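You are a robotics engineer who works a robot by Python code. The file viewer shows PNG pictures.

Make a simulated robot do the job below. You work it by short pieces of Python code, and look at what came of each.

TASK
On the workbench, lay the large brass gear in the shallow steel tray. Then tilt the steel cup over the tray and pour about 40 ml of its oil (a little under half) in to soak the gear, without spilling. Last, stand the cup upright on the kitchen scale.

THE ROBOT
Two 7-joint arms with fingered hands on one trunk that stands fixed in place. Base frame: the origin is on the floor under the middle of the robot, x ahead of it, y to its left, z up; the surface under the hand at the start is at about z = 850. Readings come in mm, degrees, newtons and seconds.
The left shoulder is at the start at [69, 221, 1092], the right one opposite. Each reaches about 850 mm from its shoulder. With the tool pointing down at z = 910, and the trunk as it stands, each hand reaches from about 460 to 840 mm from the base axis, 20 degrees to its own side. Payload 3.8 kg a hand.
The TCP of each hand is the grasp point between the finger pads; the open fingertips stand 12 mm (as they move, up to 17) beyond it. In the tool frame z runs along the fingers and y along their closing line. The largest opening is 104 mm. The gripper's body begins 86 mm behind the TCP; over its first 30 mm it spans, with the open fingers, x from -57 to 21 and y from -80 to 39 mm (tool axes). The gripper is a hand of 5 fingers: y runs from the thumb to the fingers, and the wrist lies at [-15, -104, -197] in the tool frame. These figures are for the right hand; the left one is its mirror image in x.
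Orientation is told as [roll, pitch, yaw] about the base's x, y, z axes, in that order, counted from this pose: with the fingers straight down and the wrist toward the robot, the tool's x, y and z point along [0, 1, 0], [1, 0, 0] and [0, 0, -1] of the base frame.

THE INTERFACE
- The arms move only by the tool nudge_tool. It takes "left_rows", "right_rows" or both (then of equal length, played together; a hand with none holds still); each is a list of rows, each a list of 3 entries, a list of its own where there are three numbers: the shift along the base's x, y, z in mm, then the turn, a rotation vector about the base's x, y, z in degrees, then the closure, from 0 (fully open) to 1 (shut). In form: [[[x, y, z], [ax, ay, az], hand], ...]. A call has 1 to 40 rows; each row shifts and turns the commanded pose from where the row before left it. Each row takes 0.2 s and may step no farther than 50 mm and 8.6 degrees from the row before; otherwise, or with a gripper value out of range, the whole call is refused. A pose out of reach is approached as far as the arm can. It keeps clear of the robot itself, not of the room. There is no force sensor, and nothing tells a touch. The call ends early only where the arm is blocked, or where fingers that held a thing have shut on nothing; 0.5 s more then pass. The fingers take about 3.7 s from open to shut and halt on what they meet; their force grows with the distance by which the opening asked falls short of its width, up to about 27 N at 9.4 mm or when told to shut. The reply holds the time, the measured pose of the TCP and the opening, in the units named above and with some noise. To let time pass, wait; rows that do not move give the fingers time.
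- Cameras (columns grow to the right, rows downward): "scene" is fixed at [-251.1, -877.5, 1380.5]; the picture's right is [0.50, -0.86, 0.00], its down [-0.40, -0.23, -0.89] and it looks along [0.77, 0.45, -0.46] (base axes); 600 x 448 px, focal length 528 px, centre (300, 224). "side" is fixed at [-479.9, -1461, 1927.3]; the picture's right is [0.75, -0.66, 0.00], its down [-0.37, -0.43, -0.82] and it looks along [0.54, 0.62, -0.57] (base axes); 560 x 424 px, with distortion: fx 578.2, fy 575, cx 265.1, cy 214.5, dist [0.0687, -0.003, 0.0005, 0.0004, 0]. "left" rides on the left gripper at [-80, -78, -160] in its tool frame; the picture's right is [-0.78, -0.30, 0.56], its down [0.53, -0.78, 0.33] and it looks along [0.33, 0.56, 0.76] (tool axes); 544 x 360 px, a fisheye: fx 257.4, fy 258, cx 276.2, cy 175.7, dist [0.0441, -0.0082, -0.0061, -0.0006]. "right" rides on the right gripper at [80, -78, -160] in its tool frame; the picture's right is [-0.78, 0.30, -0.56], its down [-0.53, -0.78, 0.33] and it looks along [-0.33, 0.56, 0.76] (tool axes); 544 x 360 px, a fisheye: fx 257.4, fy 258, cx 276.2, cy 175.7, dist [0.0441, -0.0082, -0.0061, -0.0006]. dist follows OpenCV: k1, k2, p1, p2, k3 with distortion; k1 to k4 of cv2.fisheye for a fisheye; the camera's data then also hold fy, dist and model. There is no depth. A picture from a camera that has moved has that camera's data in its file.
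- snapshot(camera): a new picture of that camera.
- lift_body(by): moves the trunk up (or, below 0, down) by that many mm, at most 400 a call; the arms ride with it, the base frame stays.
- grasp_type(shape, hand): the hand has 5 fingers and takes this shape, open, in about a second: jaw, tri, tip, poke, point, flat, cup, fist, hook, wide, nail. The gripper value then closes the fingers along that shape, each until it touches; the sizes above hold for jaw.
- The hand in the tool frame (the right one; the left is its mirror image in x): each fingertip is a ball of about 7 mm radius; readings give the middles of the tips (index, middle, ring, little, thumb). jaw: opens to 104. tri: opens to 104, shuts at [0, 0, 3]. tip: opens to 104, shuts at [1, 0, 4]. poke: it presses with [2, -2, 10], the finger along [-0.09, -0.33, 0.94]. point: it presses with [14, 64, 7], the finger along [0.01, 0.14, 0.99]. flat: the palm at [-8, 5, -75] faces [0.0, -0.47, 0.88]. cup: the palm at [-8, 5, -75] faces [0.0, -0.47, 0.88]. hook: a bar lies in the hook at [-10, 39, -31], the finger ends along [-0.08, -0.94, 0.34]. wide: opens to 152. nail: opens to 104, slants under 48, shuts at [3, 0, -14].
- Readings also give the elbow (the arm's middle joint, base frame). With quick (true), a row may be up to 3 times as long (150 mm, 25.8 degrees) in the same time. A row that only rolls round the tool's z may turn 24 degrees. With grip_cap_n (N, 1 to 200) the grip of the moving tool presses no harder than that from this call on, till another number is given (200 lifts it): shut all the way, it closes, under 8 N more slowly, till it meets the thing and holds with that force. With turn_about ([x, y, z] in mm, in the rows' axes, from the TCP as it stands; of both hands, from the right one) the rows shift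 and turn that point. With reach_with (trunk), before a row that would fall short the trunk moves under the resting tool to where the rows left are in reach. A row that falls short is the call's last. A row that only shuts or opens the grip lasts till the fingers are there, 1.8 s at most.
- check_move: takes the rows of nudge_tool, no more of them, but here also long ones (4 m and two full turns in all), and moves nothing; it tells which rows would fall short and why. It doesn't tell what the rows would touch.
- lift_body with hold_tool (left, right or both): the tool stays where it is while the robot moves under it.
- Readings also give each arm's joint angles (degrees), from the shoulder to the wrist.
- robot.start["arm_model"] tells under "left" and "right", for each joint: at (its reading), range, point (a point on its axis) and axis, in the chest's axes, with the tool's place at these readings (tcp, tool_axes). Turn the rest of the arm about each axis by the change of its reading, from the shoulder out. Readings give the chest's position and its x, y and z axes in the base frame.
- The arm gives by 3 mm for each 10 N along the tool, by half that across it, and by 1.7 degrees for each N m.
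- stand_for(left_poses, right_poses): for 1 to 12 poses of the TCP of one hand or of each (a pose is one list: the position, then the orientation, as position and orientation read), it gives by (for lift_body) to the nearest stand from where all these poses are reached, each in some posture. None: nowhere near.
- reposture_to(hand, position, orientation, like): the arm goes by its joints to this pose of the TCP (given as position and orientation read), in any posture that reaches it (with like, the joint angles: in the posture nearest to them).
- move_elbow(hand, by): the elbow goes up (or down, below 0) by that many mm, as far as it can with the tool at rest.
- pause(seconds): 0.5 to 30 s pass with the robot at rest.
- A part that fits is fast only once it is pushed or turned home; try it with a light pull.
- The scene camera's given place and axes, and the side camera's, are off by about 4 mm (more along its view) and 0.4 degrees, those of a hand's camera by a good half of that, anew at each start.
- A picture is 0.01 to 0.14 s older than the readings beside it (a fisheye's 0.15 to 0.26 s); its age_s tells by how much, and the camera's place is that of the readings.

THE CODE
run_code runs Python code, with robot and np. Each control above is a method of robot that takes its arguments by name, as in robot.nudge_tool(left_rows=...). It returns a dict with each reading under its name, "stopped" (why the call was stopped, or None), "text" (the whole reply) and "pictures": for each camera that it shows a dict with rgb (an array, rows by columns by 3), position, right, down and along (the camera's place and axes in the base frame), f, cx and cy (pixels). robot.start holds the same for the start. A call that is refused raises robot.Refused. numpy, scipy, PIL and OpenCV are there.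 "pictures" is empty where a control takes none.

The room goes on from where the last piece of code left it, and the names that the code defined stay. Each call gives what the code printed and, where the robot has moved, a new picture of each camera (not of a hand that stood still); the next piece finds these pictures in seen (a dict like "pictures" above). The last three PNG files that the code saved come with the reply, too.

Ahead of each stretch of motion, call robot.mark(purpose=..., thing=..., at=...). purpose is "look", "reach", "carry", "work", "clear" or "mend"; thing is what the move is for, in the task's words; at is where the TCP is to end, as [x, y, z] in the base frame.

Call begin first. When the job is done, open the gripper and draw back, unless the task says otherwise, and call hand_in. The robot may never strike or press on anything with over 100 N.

Request:
begin()

```text
The code runs in /workdir/runs/start0.
t: 0.0
left_position: [428.0, -56.4, 1177.5]
left_orientation: [0.0, 0.1, 0.1]
left_width: 103.7
left_shape: jaw
left_fingertips: [[-5.7, 57.6, 3.7], [10.9, 58.7, 3.9], [27.6, 59.2, -0.2], [42.8, 57.0, -18.8], [-0.4, -59.2, 2.1]]
left_joint angles: [124.4, 10.2, -62.8, 95.3, 76.8, -115.2, 78.8]
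left_elbow: [335.0, 246.8, 1216.5]
right_position: [345.4, -502.1, 1189.8]
right_orientation: [-0.1, 0.0, -0.1]
right_width: 103.5
right_shape: jaw
right_fingertips: [[6.0, 57.9, 3.4], [-11.3, 58.6, 4.0], [-28.2, 58.8, 0.4], [-43.0, 56.1, -18.6], [0.0, -58.9, 2.4]]
right_joint angles: [20.0, 85.6, 53.8, 98.3, 89.6, -115.2, 5.2]
right_elbow: [84.3, -513.7, 1094.2]
trunk travel left (down, up): [-175.0, 281.0]
chest position: [31.4, 0.4, 1100.1]
chest axes: [[0.9786, 0.0, -0.2056], [0.0, 1.0, 0.0001], [0.2056, -0.0001, 0.9786]]
at 0 s; pictures: scene, right, left, side
```

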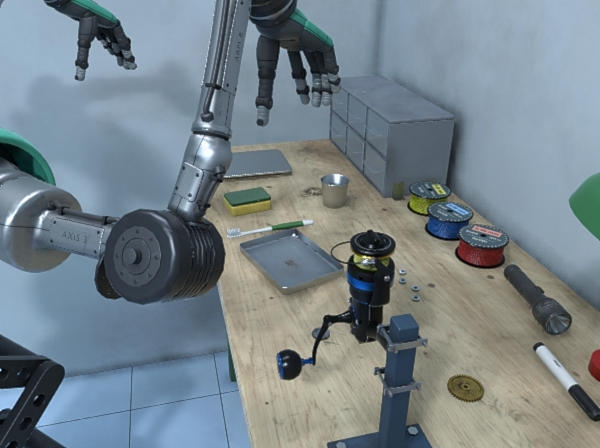

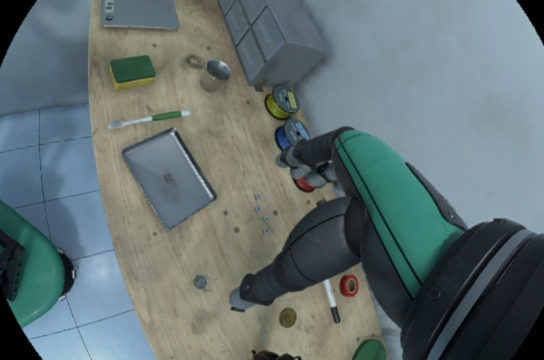

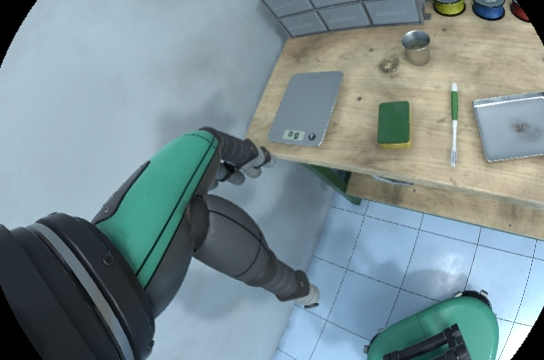

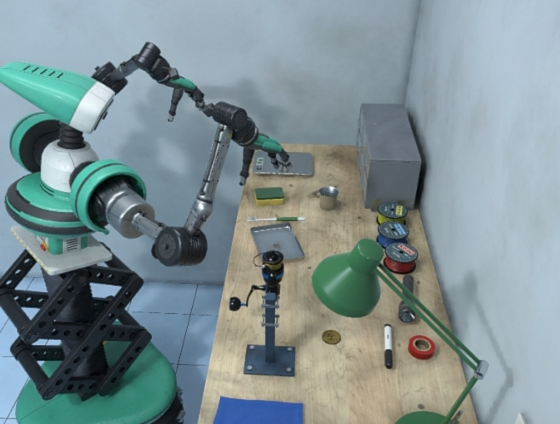

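```python
import cv2, json
from PIL import Image
s=robot.start
print(s.keys())
print(s['arm_model'])
P0=s['pictures']
for k,p in P0.items():
    print(k,{a:b for a,b in p.items() if a!='rgb'})
    Image.fromarray(p['rgb']).resize((p['rgb'].shape[1]*3,p['rgb'].shape[0]*3),Image.BICUBIC).save(f'{k}0.png')
```

```text
dict_keys(['stopped', 'text', 't', 'left_position', 'left_orientation', 'left_width', 'left_shape', 'left_fingertips', 'left_joint angles', 'left_elbow', 'right_position', 'right_orientation', 'right_width', 'right_shape', 'right_fingertips', 'right_joint angles', 'right_elbow', 'trunk travel left (down, up)', 'chest position', 'chest axes', 'pictures', 'arm_model'])
{'left': {'at': [124.36, 10.16, -62.78, 95.32, 76.77, -115.17, 78.83], 'range': [[-66.0, 170.0], [-23.0, 147.0], [-147.0, 147.0], [2.0, 144.0], [-164.0, 164.0], [-115.0, 115.0], [-172.0, 172.0]], 'point': [[39.7, 152.2, 0.2], [39.7, 221.2, 0.2], [110.9, 236.7, 48.9], [273.1, 246.9, 176.3], [275.4, 156.5, 237.2], [230.0, -41.5, 329.3], [271.4, -41.5, 293.1]], 'axis': [[0.0, -1.0, 0.0001], [-0.5646, 0.0001, 0.8254], [-0.8124, -0.1765, -0.5557], [0.5687, -0.4503, -0.6883], [0.2035, 0.8878, -0.4127], [-0.6456, -0.1952, -0.7383], [-0.7527, -0.0004, 0.6584]], 'slides': [False, False, False, False, False, False, False], 'tcp': [372.6, -56.4, 157.6], 'tool_axes': [[-0.0013, 1.0, -0.0009], [0.9788, 0.0015, 0.2049], [0.2049, -0.0006, -0.9788]]}, 'right': {'at': [20.03, 85.56, 53.77, 98.32, 89.58, -115.17, 5.23], 'range': [[-66.0, 170.0], [-23.0, 147.0], [-147.0, 147.0], [2.0, 144.0], [-164.0, 164.0], [-115.0, 115.0], [-172.0, 172.0]], 'point': [[39.7, -151.9, 0.2], [39.7, -221.0, 0.2], [42.0, -308.3, -6.1], [55.7, -513.9, 7.4], [86.3, -534.7, 109.9], [147.1, -516.3, 323.7], [188.6, -516.3, 287.5]], 'axis':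 [[0.0, -1.0, 0.0001], [-0.9394, 0.0, -0.3427], [0.0265, -0.997, -0.0726], [-0.9598, -0.0457, 0.2771], [0.2728, 0.0826, 0.9585], [0.0597, -0.9958, 0.0688], [0.7531, -0.0003, -0.6579]], 'slides': [False, False, False, False, False, False, False], 'tcp': [289.9, -501.4, 152.1], 'tool_axes': [[0.0002, 1.0, -0.0002], [0.9787, -0.0002, 0.2055], [0.2055, -0.0003, -0.9787]]}}
scene {'position': array([-251.1, -877.5, 1380.5]), 'right': array([ 0.5024, -0.8647,  0.    ]), 'down': array([-0.4011, -0.233 , -0.8859]), 'along': array([ 0.766 ,  0.445 , -0.4639]), 'f': 528.1, 'cx': 300.0, 'cy': 224.0, 'age_s': 0.048}
right {'position': array([ 268.3, -420.6, 1347.6]), 'right': array([ 0.2957, -0.7768,  0.556 ]), 'down': array([-0.7774, -0.5339, -0.3325]), 'along': array([ 0.555 , -0.334 , -0.7618]), 'f': 257.4, 'cx': 276.2, 'cy': 175.7, 'fy': 258.0, 'dist': array([ 0.0441, -0.0082, -0.0061, -0.0006]), 'model': 'fisheye', 'age_s': 0.199}
left {'position': array([ 350.4, -137.2, 1336.7]), 'right': array([-0.2948, -0.7773, -0.5559]), 'down': array([-0.7782,  0.5327, -0.3324]), 'along': array([ 0.5545,  0.3346, -0.762 ]), 'f': 257.4, 'cx': 276.2, 'cy': 175.7, 'fy': 258.0, 'dist': array([ 0.0441, -0.0082, -0.0061, -0.0006]), 'model': 'fisheye', 'age_s': 0.168}
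side {'position': array([ -479.9, -1461. ,  1927.3]), 'right': array([ 0.7539, -0.657 ,  0.    ]), 'down': array([-0.3723, -0.4272, -0.824 ]), 'along': array([ 0.5413,  0.6212, -0.5666]), 'f': 578.2, 'cx': 265.1, 'cy': 214.5, 'fy': 575.0, 'dist': array([ 0.0687, -0.003 ,  0.0005,  0.0004,  0.    ]), 'model': 'radial', 'age_s': 0.038}
at 0 s; pictures: right0.png, left0.png, side0.png
```

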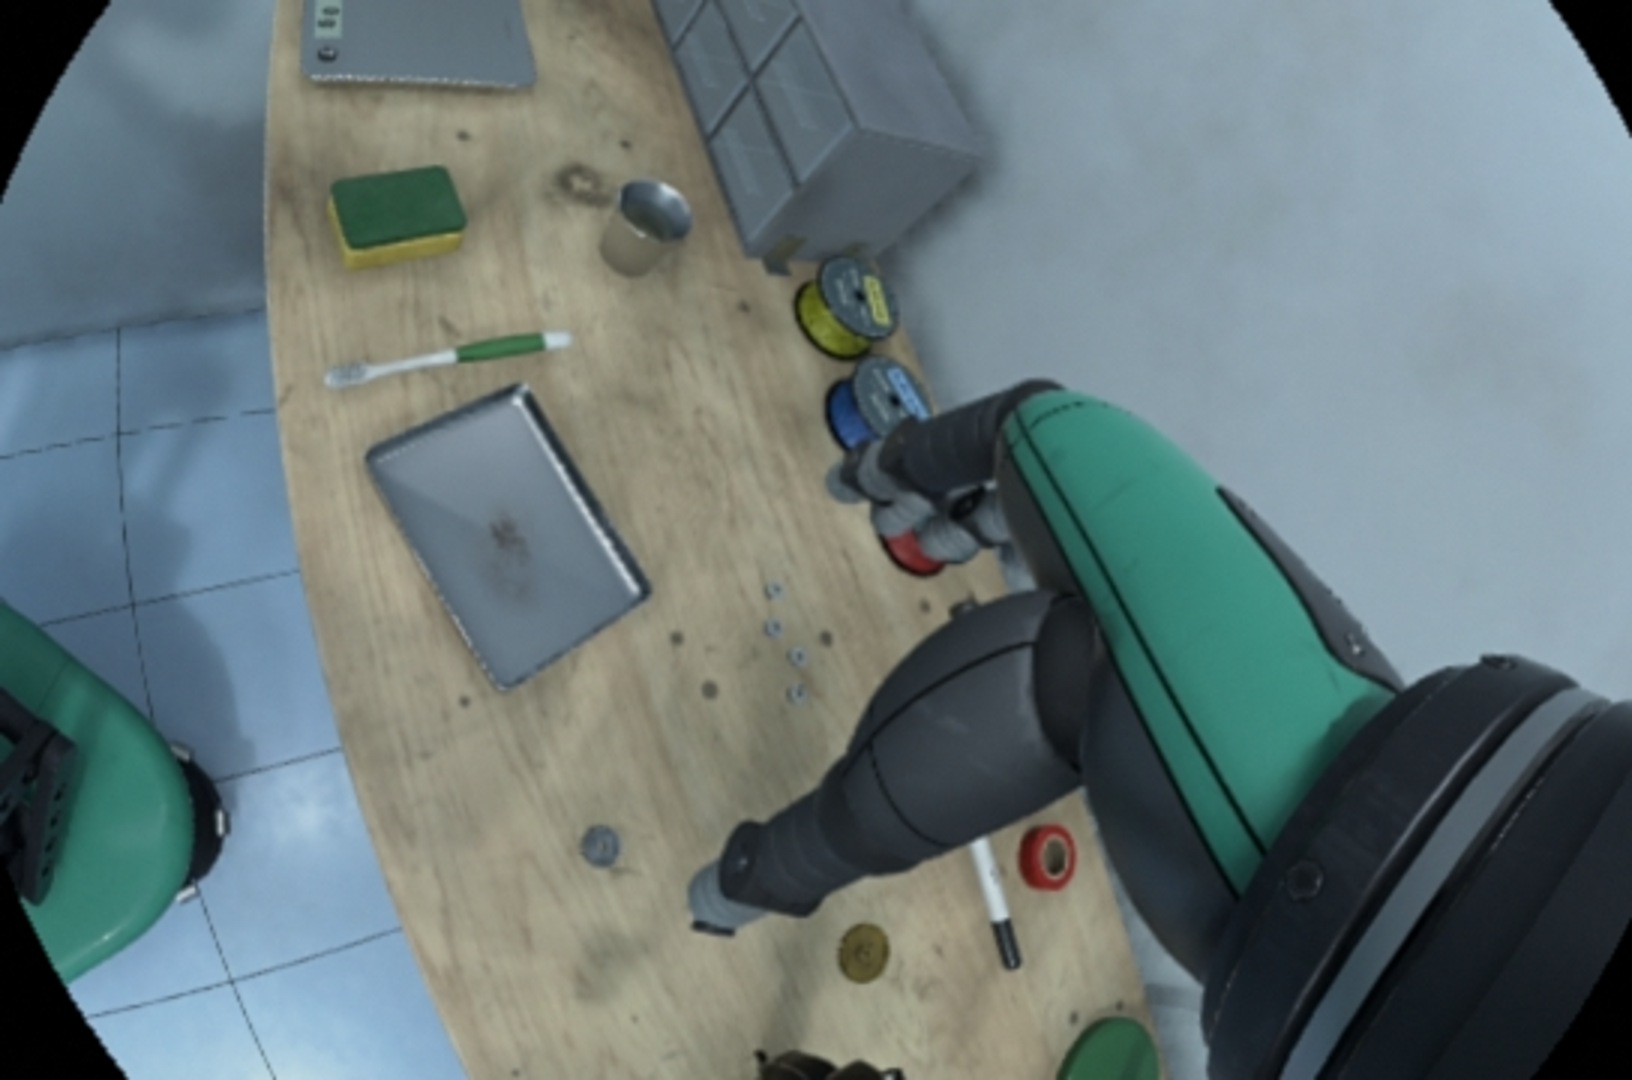

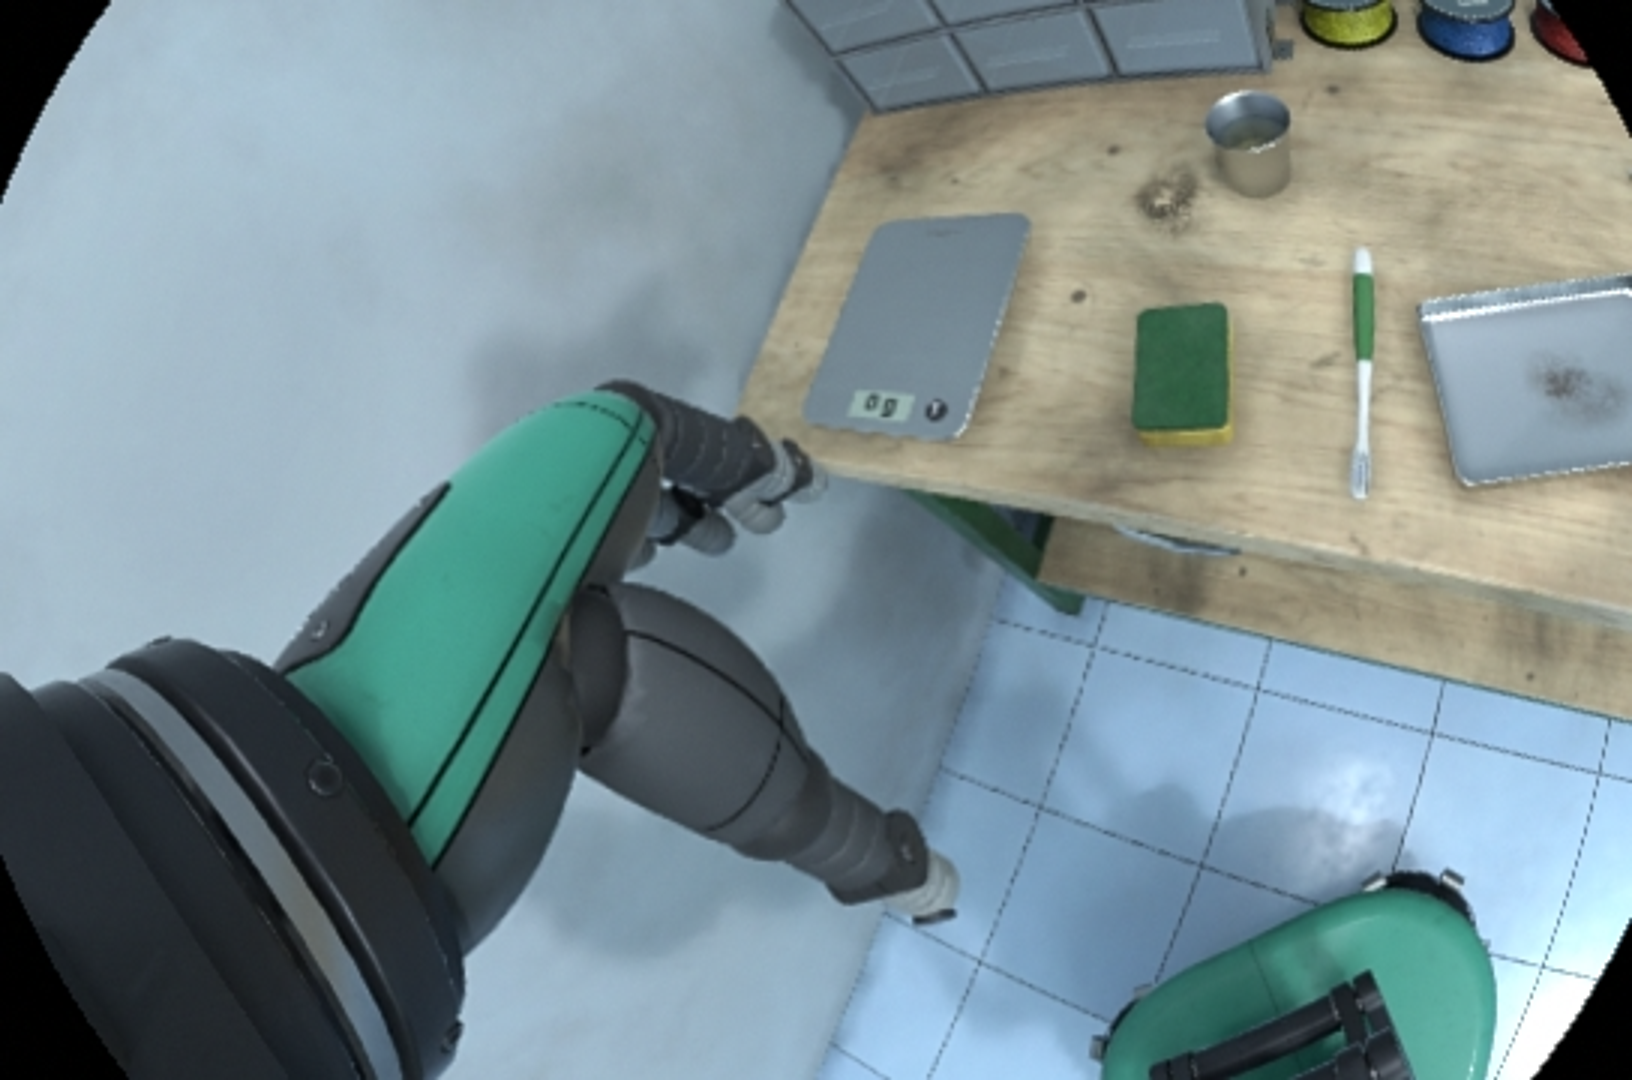

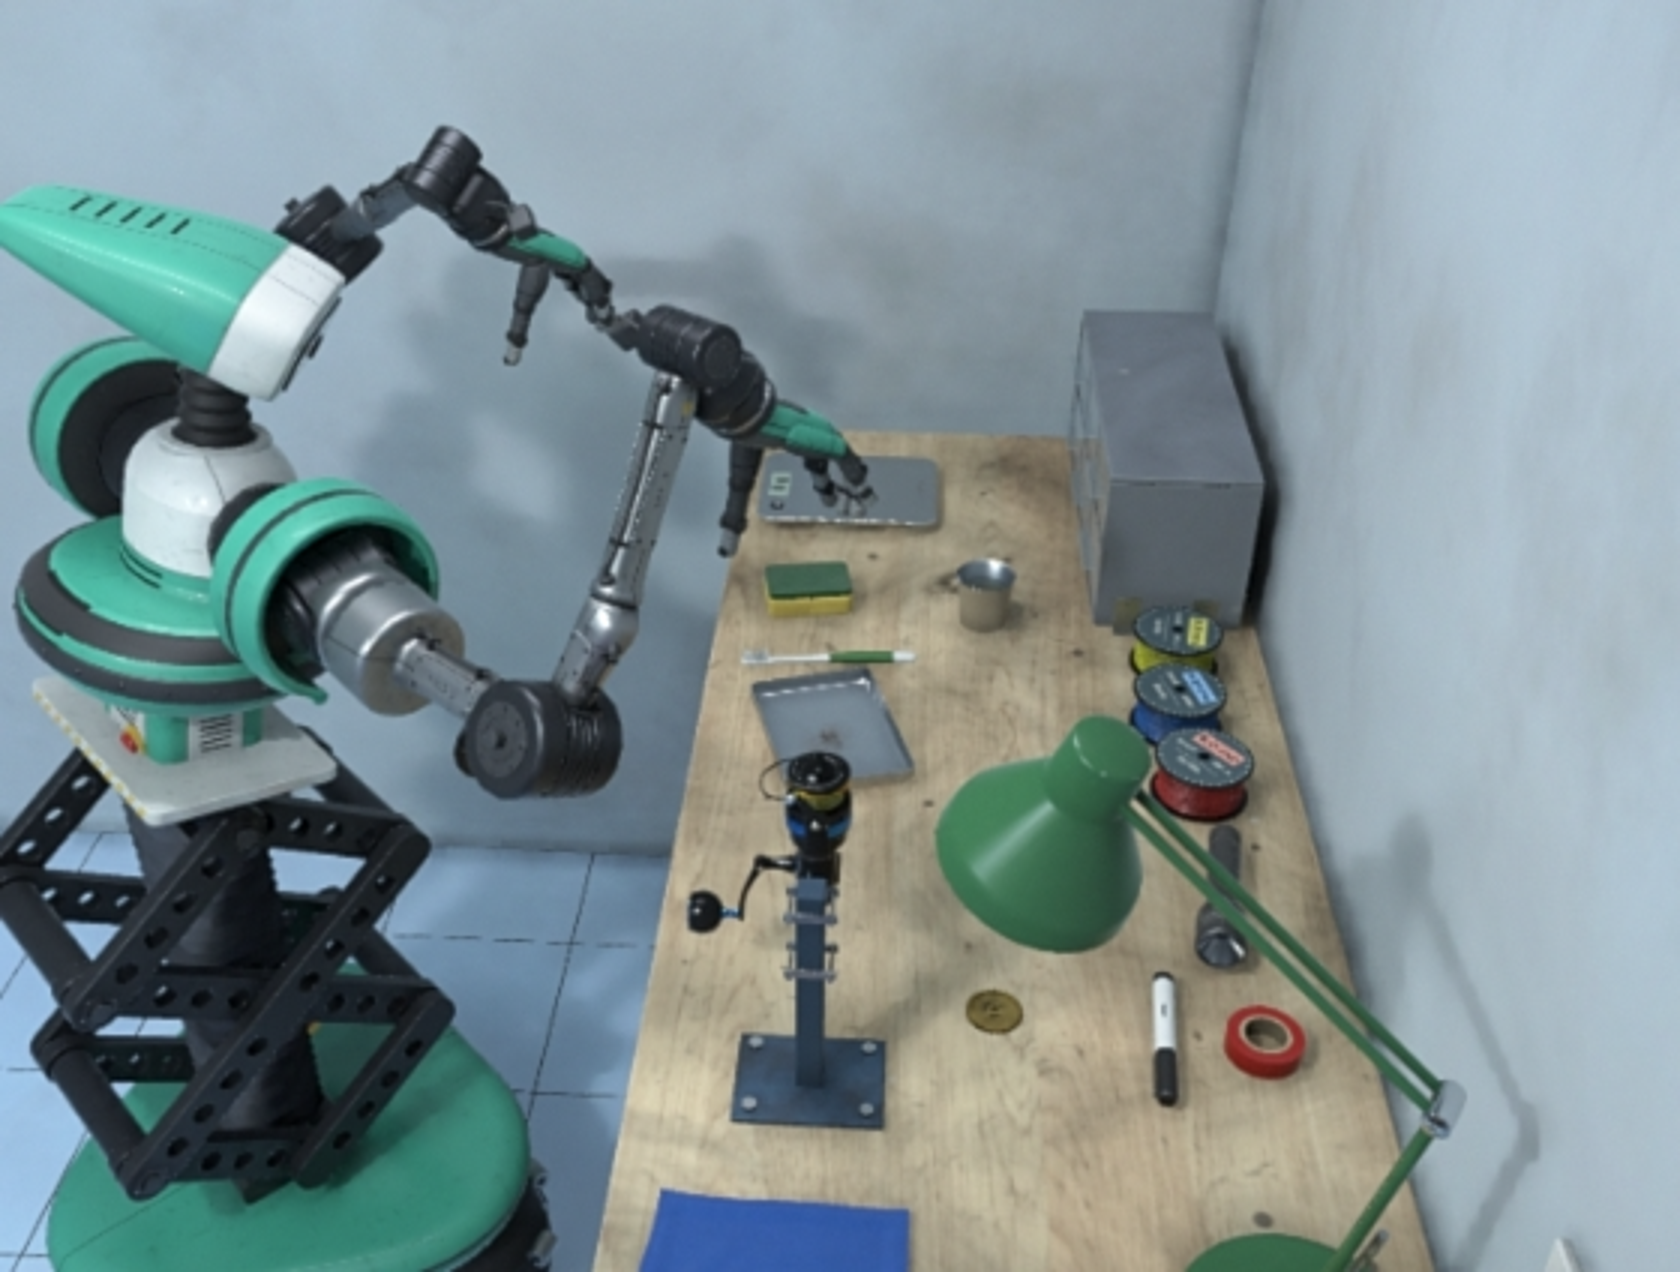

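View /workdir/runs/start0/scene0.png

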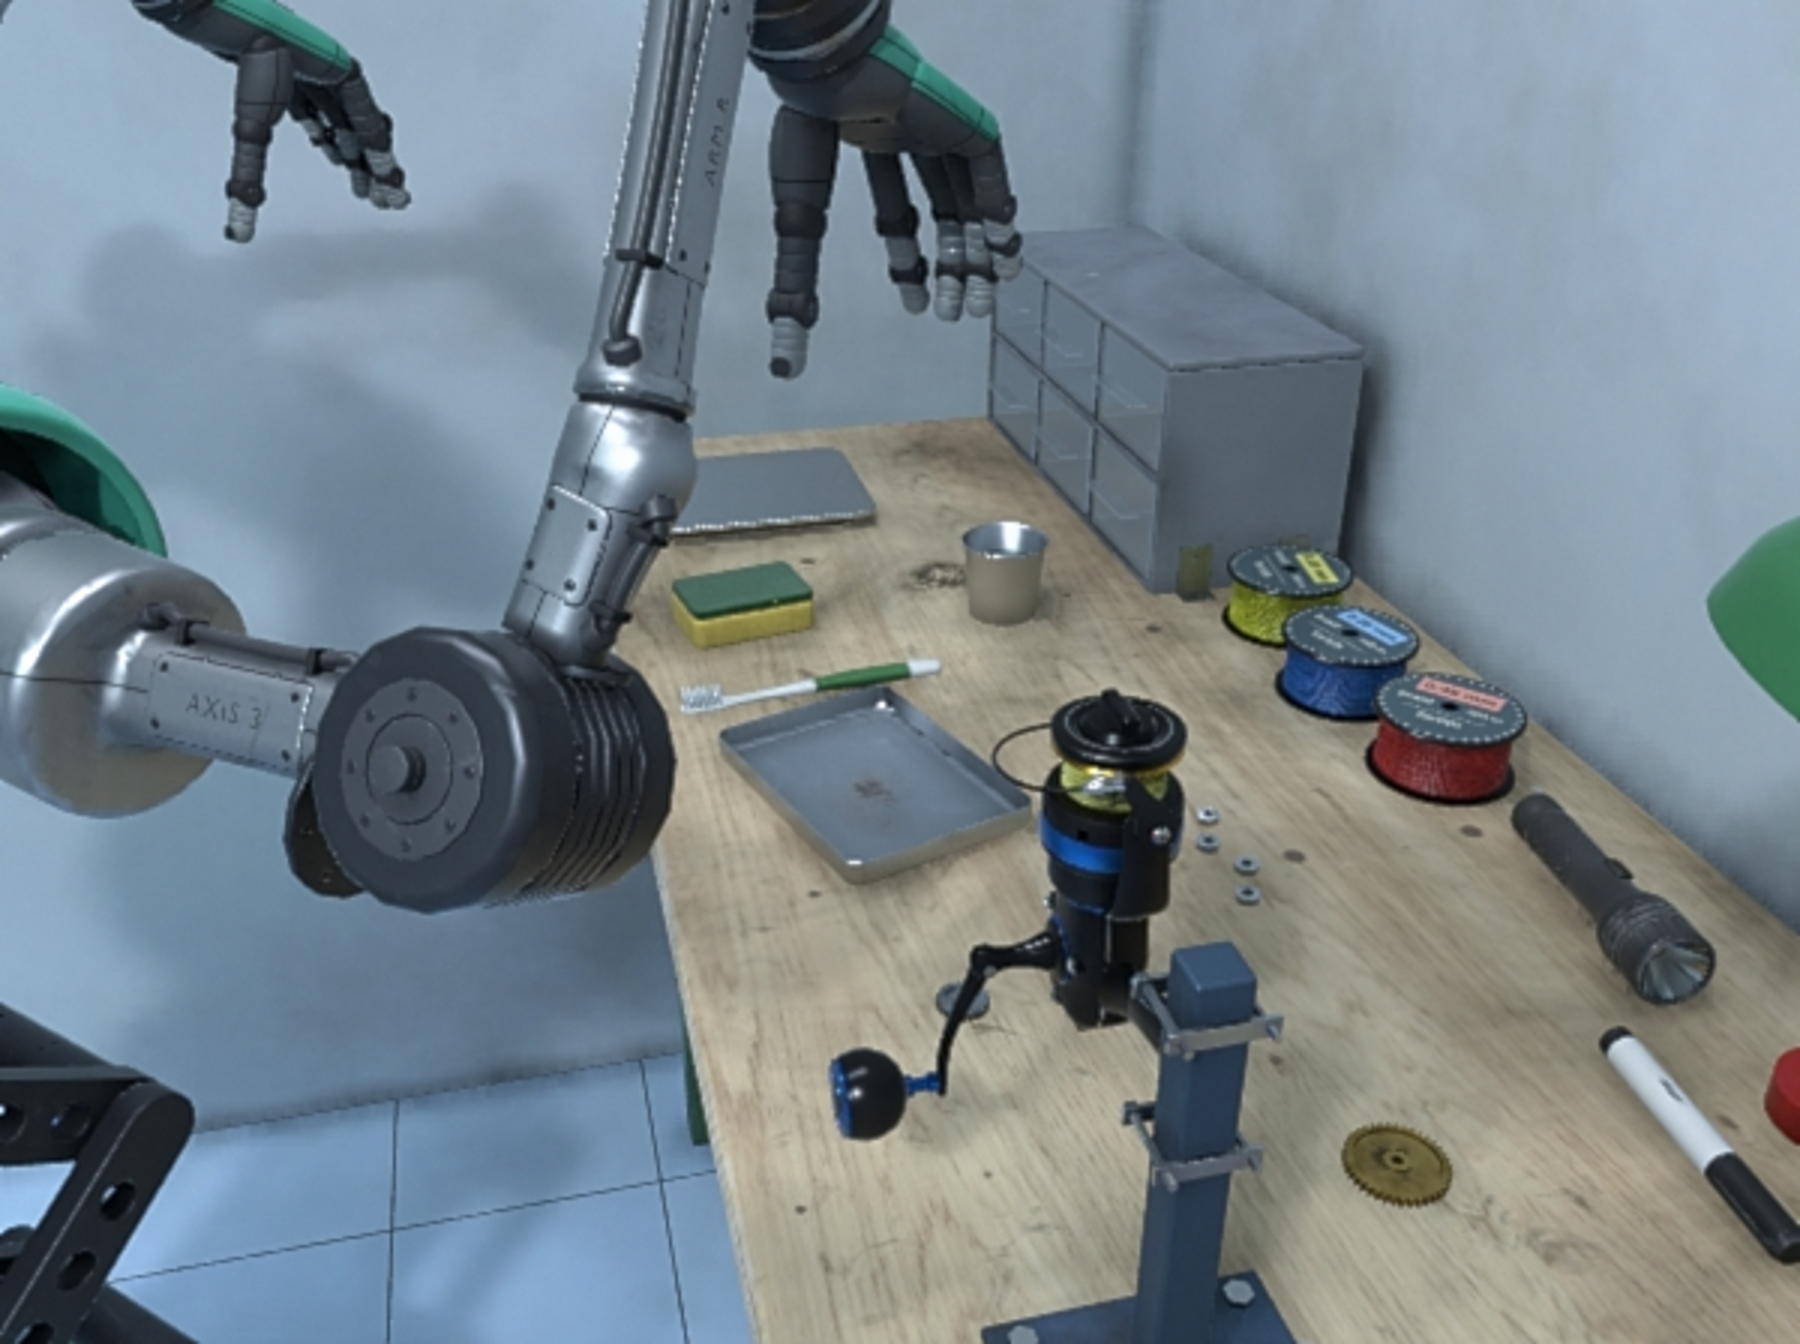

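```python
from scipy.spatial.transform import Rotation as Rot, Slerp
from scipy.optimize import least_squares
np.set_printoptions(precision=2,suppress=True,linewidth=160)
def camR(p):
    R=np.array([p['right'],p['down'],p['along']],float)
    u,_,vt=np.linalg.svd(R); return u@vt
def proj(p,X):
    X=np.atleast_2d(np.array(X,float)); c=(X-p['position'])@camR(p).T
    fx=p['f'];fy=p.get('fy',fx);m=p.get('model')
    if m=='fisheye':
        r=np.hypot(c[:,0],c[:,1])+1e-12; th=np.arctan2(r,c[:,2]);k=p['dist']
        td=th*(1+k[0]*th**2+k[1]*th**4+k[2]*th**6+k[3]*th**8)
        x=c[:,0]/r*td;y=c[:,1]/r*td
    else:
        x=c[:,0]/c[:,2];y=c[:,1]/c[:,2]
        if m=='radial':
            k1,k2,p1,p2,k3=p['dist'];r2=x*x+y*y;g=1+k1*r2+k2*r2**2+k3*r2**3
            x,y=x*g+2*p1*x*y+p2*(r2+2*x*x),y*g+p1*(r2+2*y*y)+2*p2*x*y
    return np.c_[fx*x+p['cx'],fy*y+p['cy']]
def ray(p,uv):
    fx=p['f'];fy=p.get('fy',fx);m=p.get('model')
    x=(uv[0]-p['cx'])/fx;y=(uv[1]-p['cy'])/fy
    if m=='fisheye':
        td=np.hypot(x,y)+1e-12;th=td;k=p['dist']
        for i in range(30): th=td/(1+k[0]*th**2+k[1]*th**4+k[2]*th**6+k[3]*th**8)
        d=np.array([np.sin(th)*x/td,np.sin(th)*y/td,np.cos(th)])
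    else:
        if m=='radial':
            x,y=cv2.undistortPoints(np.array([[[x,y]]]),np.eye(3),np.array(p['dist']))[0,0]
        d=np.array([x,y,1.]);d/=np.linalg.norm(d)
    return d@camR(p)
def onz(p,uv,z):
    d=ray(p,uv);return p['position']+d*(z-p['position'][2])/d[2]
def tri(obs):
    A=np.zeros((3,3));b=np.zeros(3)
    for p,uv in obs:
        d=ray(p,uv);M=np.eye(3)-np.outer(d,d);A+=M;b+=M@p['position']
    X=np.linalg.solve(A,b)
    return X,[np.round(proj(p,X)[0]-uv,1) for p,uv in obs]
def T3(**k): return tri([(P0[c],np.array(v)/3) for c,v in k.items()])
pts={
'gear':dict(scene=(1397,1162),side=(993,1009),right=(863,952)),
'cuprim':dict(scene=(1005,540),side=(987,574),right=(656,210),left=(1248,121)),
'trayA':dict(scene=(720,733),side=(752,682),right=(365,457),left=(1464,487)),
'trayB':dict(scene=(884,685),side=(868,668),right=(524,383),left=(1418,302)),
'trayC':dict(scene=(1032,805),side=(914,771),right=(652,592)),
'trayD':dict(scene=(852,866),right=(504,690)),
'knot1':dict(scene=(807,561),side=(872,556),right=(463,135),left=(1078,296)),
'knot2':dict(scene=(1153,629),side=(1077,652),right=(744,306),left=(1332,90)),
'knot3':dict(scene=(814,893),right=(464,701)),
'knot4':dict(scene=(1294,856),right=(825,638)),
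'knot5':dict(scene=(1471,831),right=(924,606)),
'brush':dict(scene=(941,666),side=(915,656),right=(571,339),left=(1362,248)),
'reeltop':dict(scene=(1116,705),side=(818,762)),
'knob':dict(scene=(868,1093),side=(704,911)),
'posttop':dict(scene=(1213,965),side=(812,887)),
'scalebtn':dict(side=(776,505),right=(327,54),left=(936,410)),
'cabtop':dict(scene=(1170,367),side=(1113,481),right=(858,127)),
'thumbR':dict(scene=(787,360),side=(728,546)),
'thumbL':dict(scene=(238,228),side=(511,356)),
}
for k,v in pts.items(): print(k,*T3(**v))
def topview(p,x0,x1,y0,y1,z,s=1.0):
    xs=np.arange(x1,x0,-1/s);ys=np.arange(y1,y0,-1/s)
    Y,X=np.meshgrid(ys,xs)
    uv=proj(p,np.c_[X.ravel(),Y.ravel(),np.full(X.size,z)])-0.5
    im=cv2.remap(p['rgb'],uv[:,0].reshape(X.shape).astype('f4'),uv[:,1].reshape(X.shape).astype('f4'),cv2.INTER_CUBIC)
    return np.ascontiguousarray(im)
def grid(im,x0,x1,y0,y1,s,step=100):
    for x in range(int(np.ceil(x0/step)*step),int(x1)+1,step):
        r=int((x1-x)*s);cv2.line(im,(0,r),(im.shape[1],r),(255,0,0),1);cv2.putText(im,str(x),(2,r-2),0,0.4,(255,255,0),1)
    for y in range(int(np.ceil(y0/step)*step),int(y1)+1,step):
        c=int((y1-y)*s);cv2.line(im,(c,0),(c,im.shape[0]),(255,0,0),1);cv2.putText(im,str(y),(c+2,12),0,0.4,(255,255,0),1)
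    return im
for c in ['side','right']:
    Image.fromarray(grid(topview(P0[c],-100,1100,-1100,400,850,1),-100,1100,-1100,400,1)).save(f'top_{c}.png')
```

```text
gear [ 322.97 -797.74  846.03] [array([-5.4,  0.7]), array([1.6, 0.3]), array([1.7, 0.3])]
cuprim [ 751.95 -377.18  906.7 ] [array([-3.9,  0.7]), array([ 1.5, -1. ]), array([1.9, 2. ]), array([-0.5,  0.2])]
trayA [ 459.2  -319.26  864.74] [array([-4.4,  1.1]), array([ 1.1, -0.8]), array([2.4, 1.3]), array([-0.5, -0.8])]
trayB [ 572.74 -377.8   863.92] [array([-3.5,  0.9]), array([ 1.5, -1.4]), array([2.6, 1.9]), array([-0.6,  1.4])]
trayC [ 492.92 -530.37  856.17] [array([-3.8,  2.2]), array([ 1.7, -1.2]), array([1.4, 0.8])]
trayD [ 382.88 -471.63  859.53] [array([-2.9,  0.9]), array([ 2.6, -0.6])]
knot1 [ 752.93 -193.69  848.15] [array([-3.8,  0.8]), array([ 1.5, -1.8]), array([1.9, 2.3]), array([-0.2,  0.6])]
knot2 [ 784.15 -489.24  845.56] [array([-4.1,  0.5]), array([ 2. , -1.1]), array([1.6, 1.9]), array([-0.3,  0.6])]
knot3 [ 367.42 -454.29  844.07] [array([-3.3,  0.8]), array([ 3. , -0.6])]
knot4 [ 550.18 -681.06  837.56] [array([-2.4,  1.7]), array([ 2. , -0.7])]
knot5 [ 633.55 -767.23  836.2 ] [array([-2.1,  1.8]), array([ 1.7, -0.6])]
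brush [ 638.31 -384.57  851.63] [array([-4.2,  0.6]), array([ 1.8, -1. ]), array([2.4, 1.6]), array([-0.2,  1.2])]
reeltop [ 206.9  -698.86 1113.06] [array([0., 0.]), array([-0., -0.])]
knob [ 142.44 -634.86  955.69] [array([0.1, 0.7]), array([ 0. , -0.3])]
posttop [ 145.78 -761.45 1065.86] [array([-0.1, -0.3]), array([0. , 0.1])]
scalebtn [721.48 -49.42 868.64] [array([ 0.6, -1.9]), array([0.6, 2.3]), array([-0.3,  1.8])]
cabtop [ 842.75 -464.44 1029.79] [array([-4.2,  1.7]), array([ 1.8, -1.7]), array([1.4, 2. ])]
thumbR [ 269.4  -520.25 1195.5 ] [array([-1.3, -1.2]), array([0.6, 0.6])]
thumbL [ 346.3   -92.26 1188.54] [array([-2.6, -0.8]), array([1.4, 0.5])]
at 0 s; pictures: top_side.png, top_right.png
```

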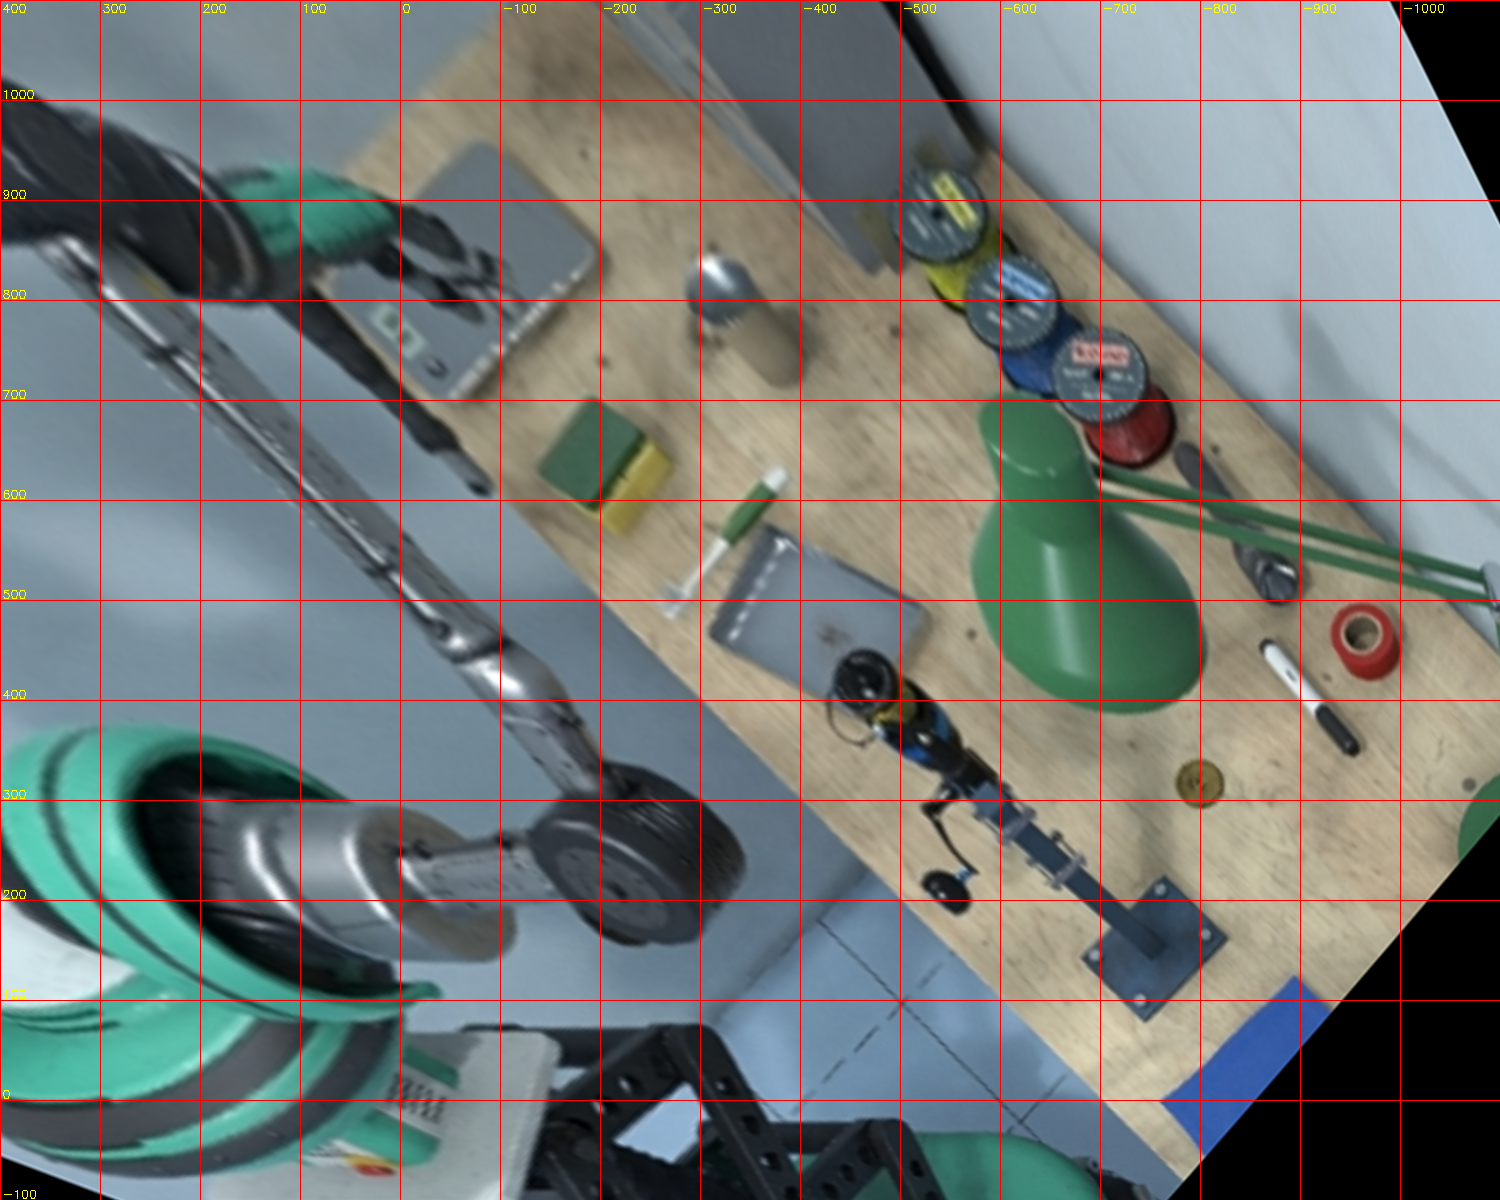

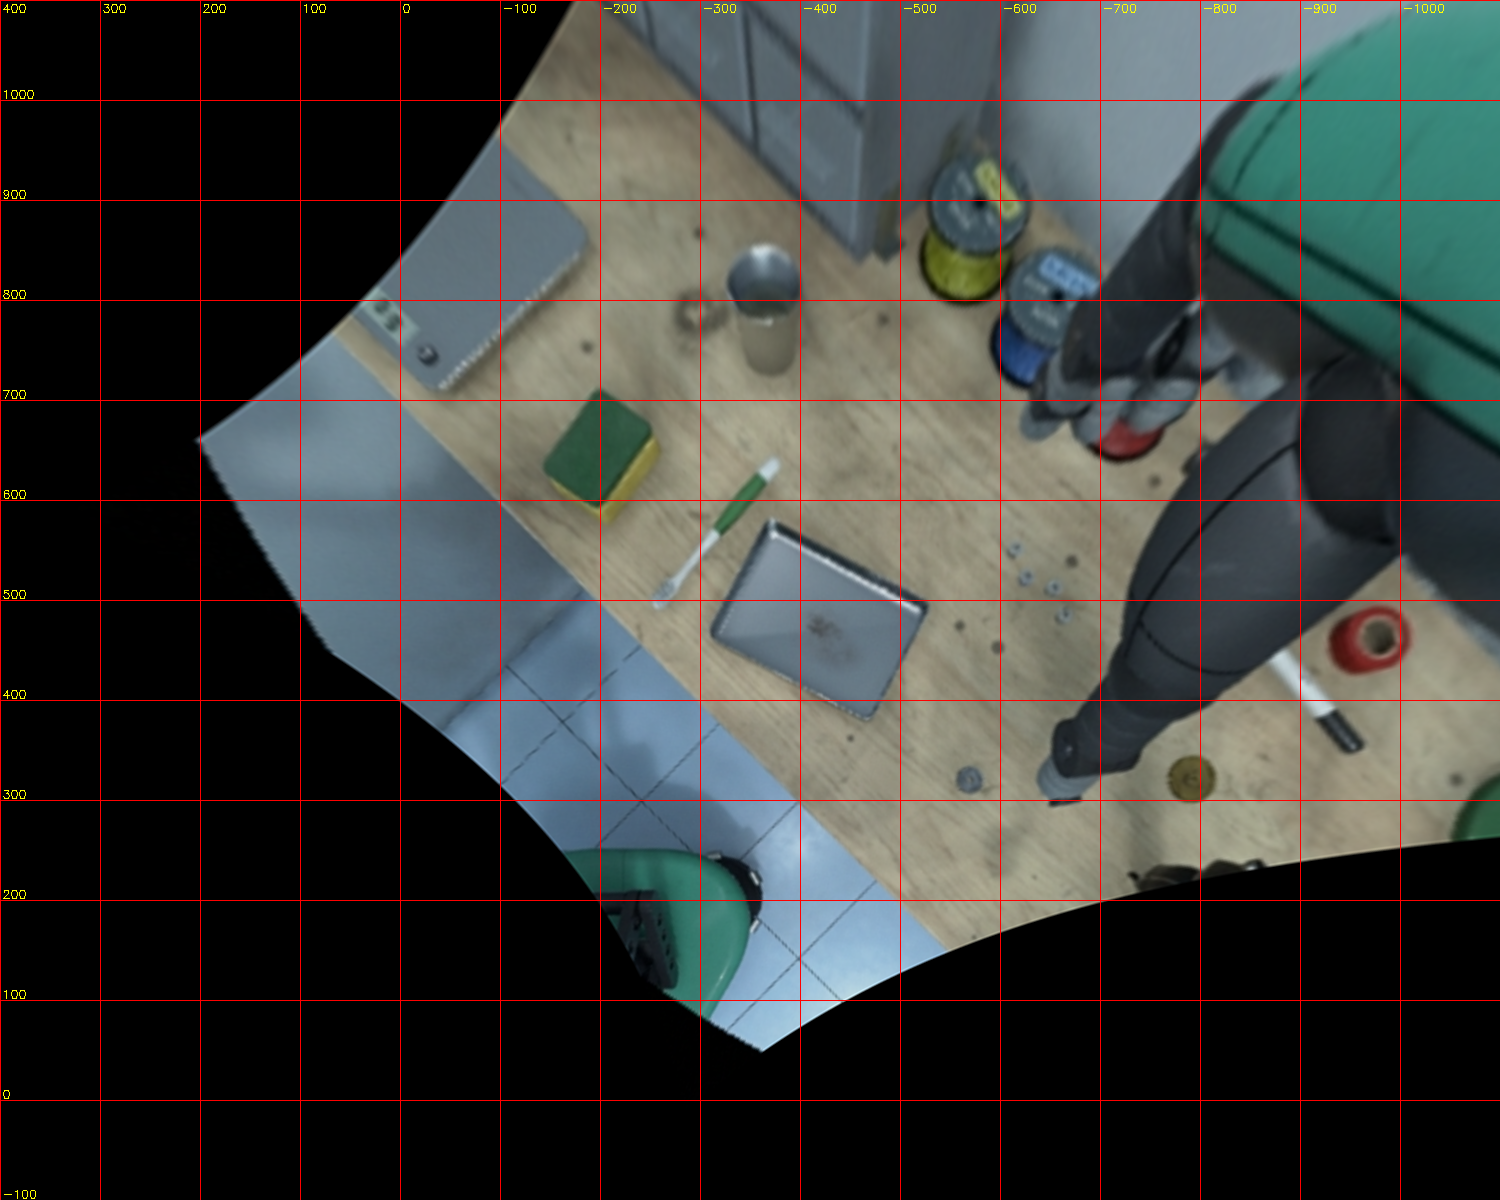

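```python
def snap(c,n=4):
    ims=[];ps=[];rs=[]
    for i in range(n):
        r=robot.snapshot(camera=c);p=r['pictures'][c];ims.append(p['rgb'].astype('f4'));ps.append(p);rs.append(r)
    q=dict(ps[-1]);q['rgb']=np.clip(np.mean(ims,0),0,255).round().astype('u1')
    for k in['position','right','down','along']: q[k]=np.mean([p[k] for p in ps],0)
    q['name']=c;q['r']={k:v for k,v in rs[-1].items() if k!='pictures'}
    return q
A0={c:snap(c,5) for c in ['scene','side','right','left']}
print(A0['right']['r'])
print(A0['right']['position'],A0['left']['position'])
def crop(p,u,v,h=20,s=12,w=None,marks=None,ticks=True):
    w=w or h
    u0=int(round(u-w));v0=int(round(v-h))
    im=np.array(Image.fromarray(p['rgb']).crop((u0,v0,u0+2*w,v0+2*h)).resize((2*w*s,2*h*s),Image.BICUBIC))
    if ticks:
        st=10 if h<=50 else 20
        for a in range((u0//st+1)*st,u0+2*w,st):
            cv2.line(im,((a-u0)*s,0),((a-u0)*s,8),(255,0,0),1);cv2.putText(im,str(a),((a-u0)*s-10,20),0,0.4,(255,0,0),1)
        for a in range((v0//st+1)*st,v0+2*h,st):
            cv2.line(im,(0,(a-v0)*s),(8,(a-v0)*s),(255,0,0),1);cv2.putText(im,str(a),(10,(a-v0)*s+4),0,0.4,(255,0,0),1)
    if marks is not None:
        for m in marks: cv2.circle(im,(int(round((m[0]-u0)*s)),int(round((m[1]-v0)*s))),1,(255,0,255),-1)
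    return im
def sheet(ims,name,nc=3):
    H=max(i.shape[0] for i in ims);W=max(i.shape[1] for i in ims)
    nr=-(-len(ims)//nc);o=np.zeros((nr*H,nc*W,3),'u1')
    for k,i in enumerate(ims): o[k//nc*H:k//nc*H+i.shape[0],k%nc*W:k%nc*W+i.shape[1]]=i
    Image.fromarray(o).save(name)
sheet([crop(A0['scene'],335,190,25,14),crop(A0['side'],329,198,25,14),crop(A0['right'],215,76,25,14),crop(A0['left'],417,48,25,14)],'cup.png',2)
sheet([crop(A0['scene'],466,388,25,14),crop(A0['side'],331,336,25,14),crop(A0['right'],288,317,25,14),crop(A0['right'],200,282,25,14)],'gear.png',2)
```

```text
{'stopped': None, 'text': 'taken', 'taken': ''}
[ 268.3 -420.6 1347.6] [ 350.4 -137.2 1336.7]
at 0 s; pictures: cup.png, gear.png
```

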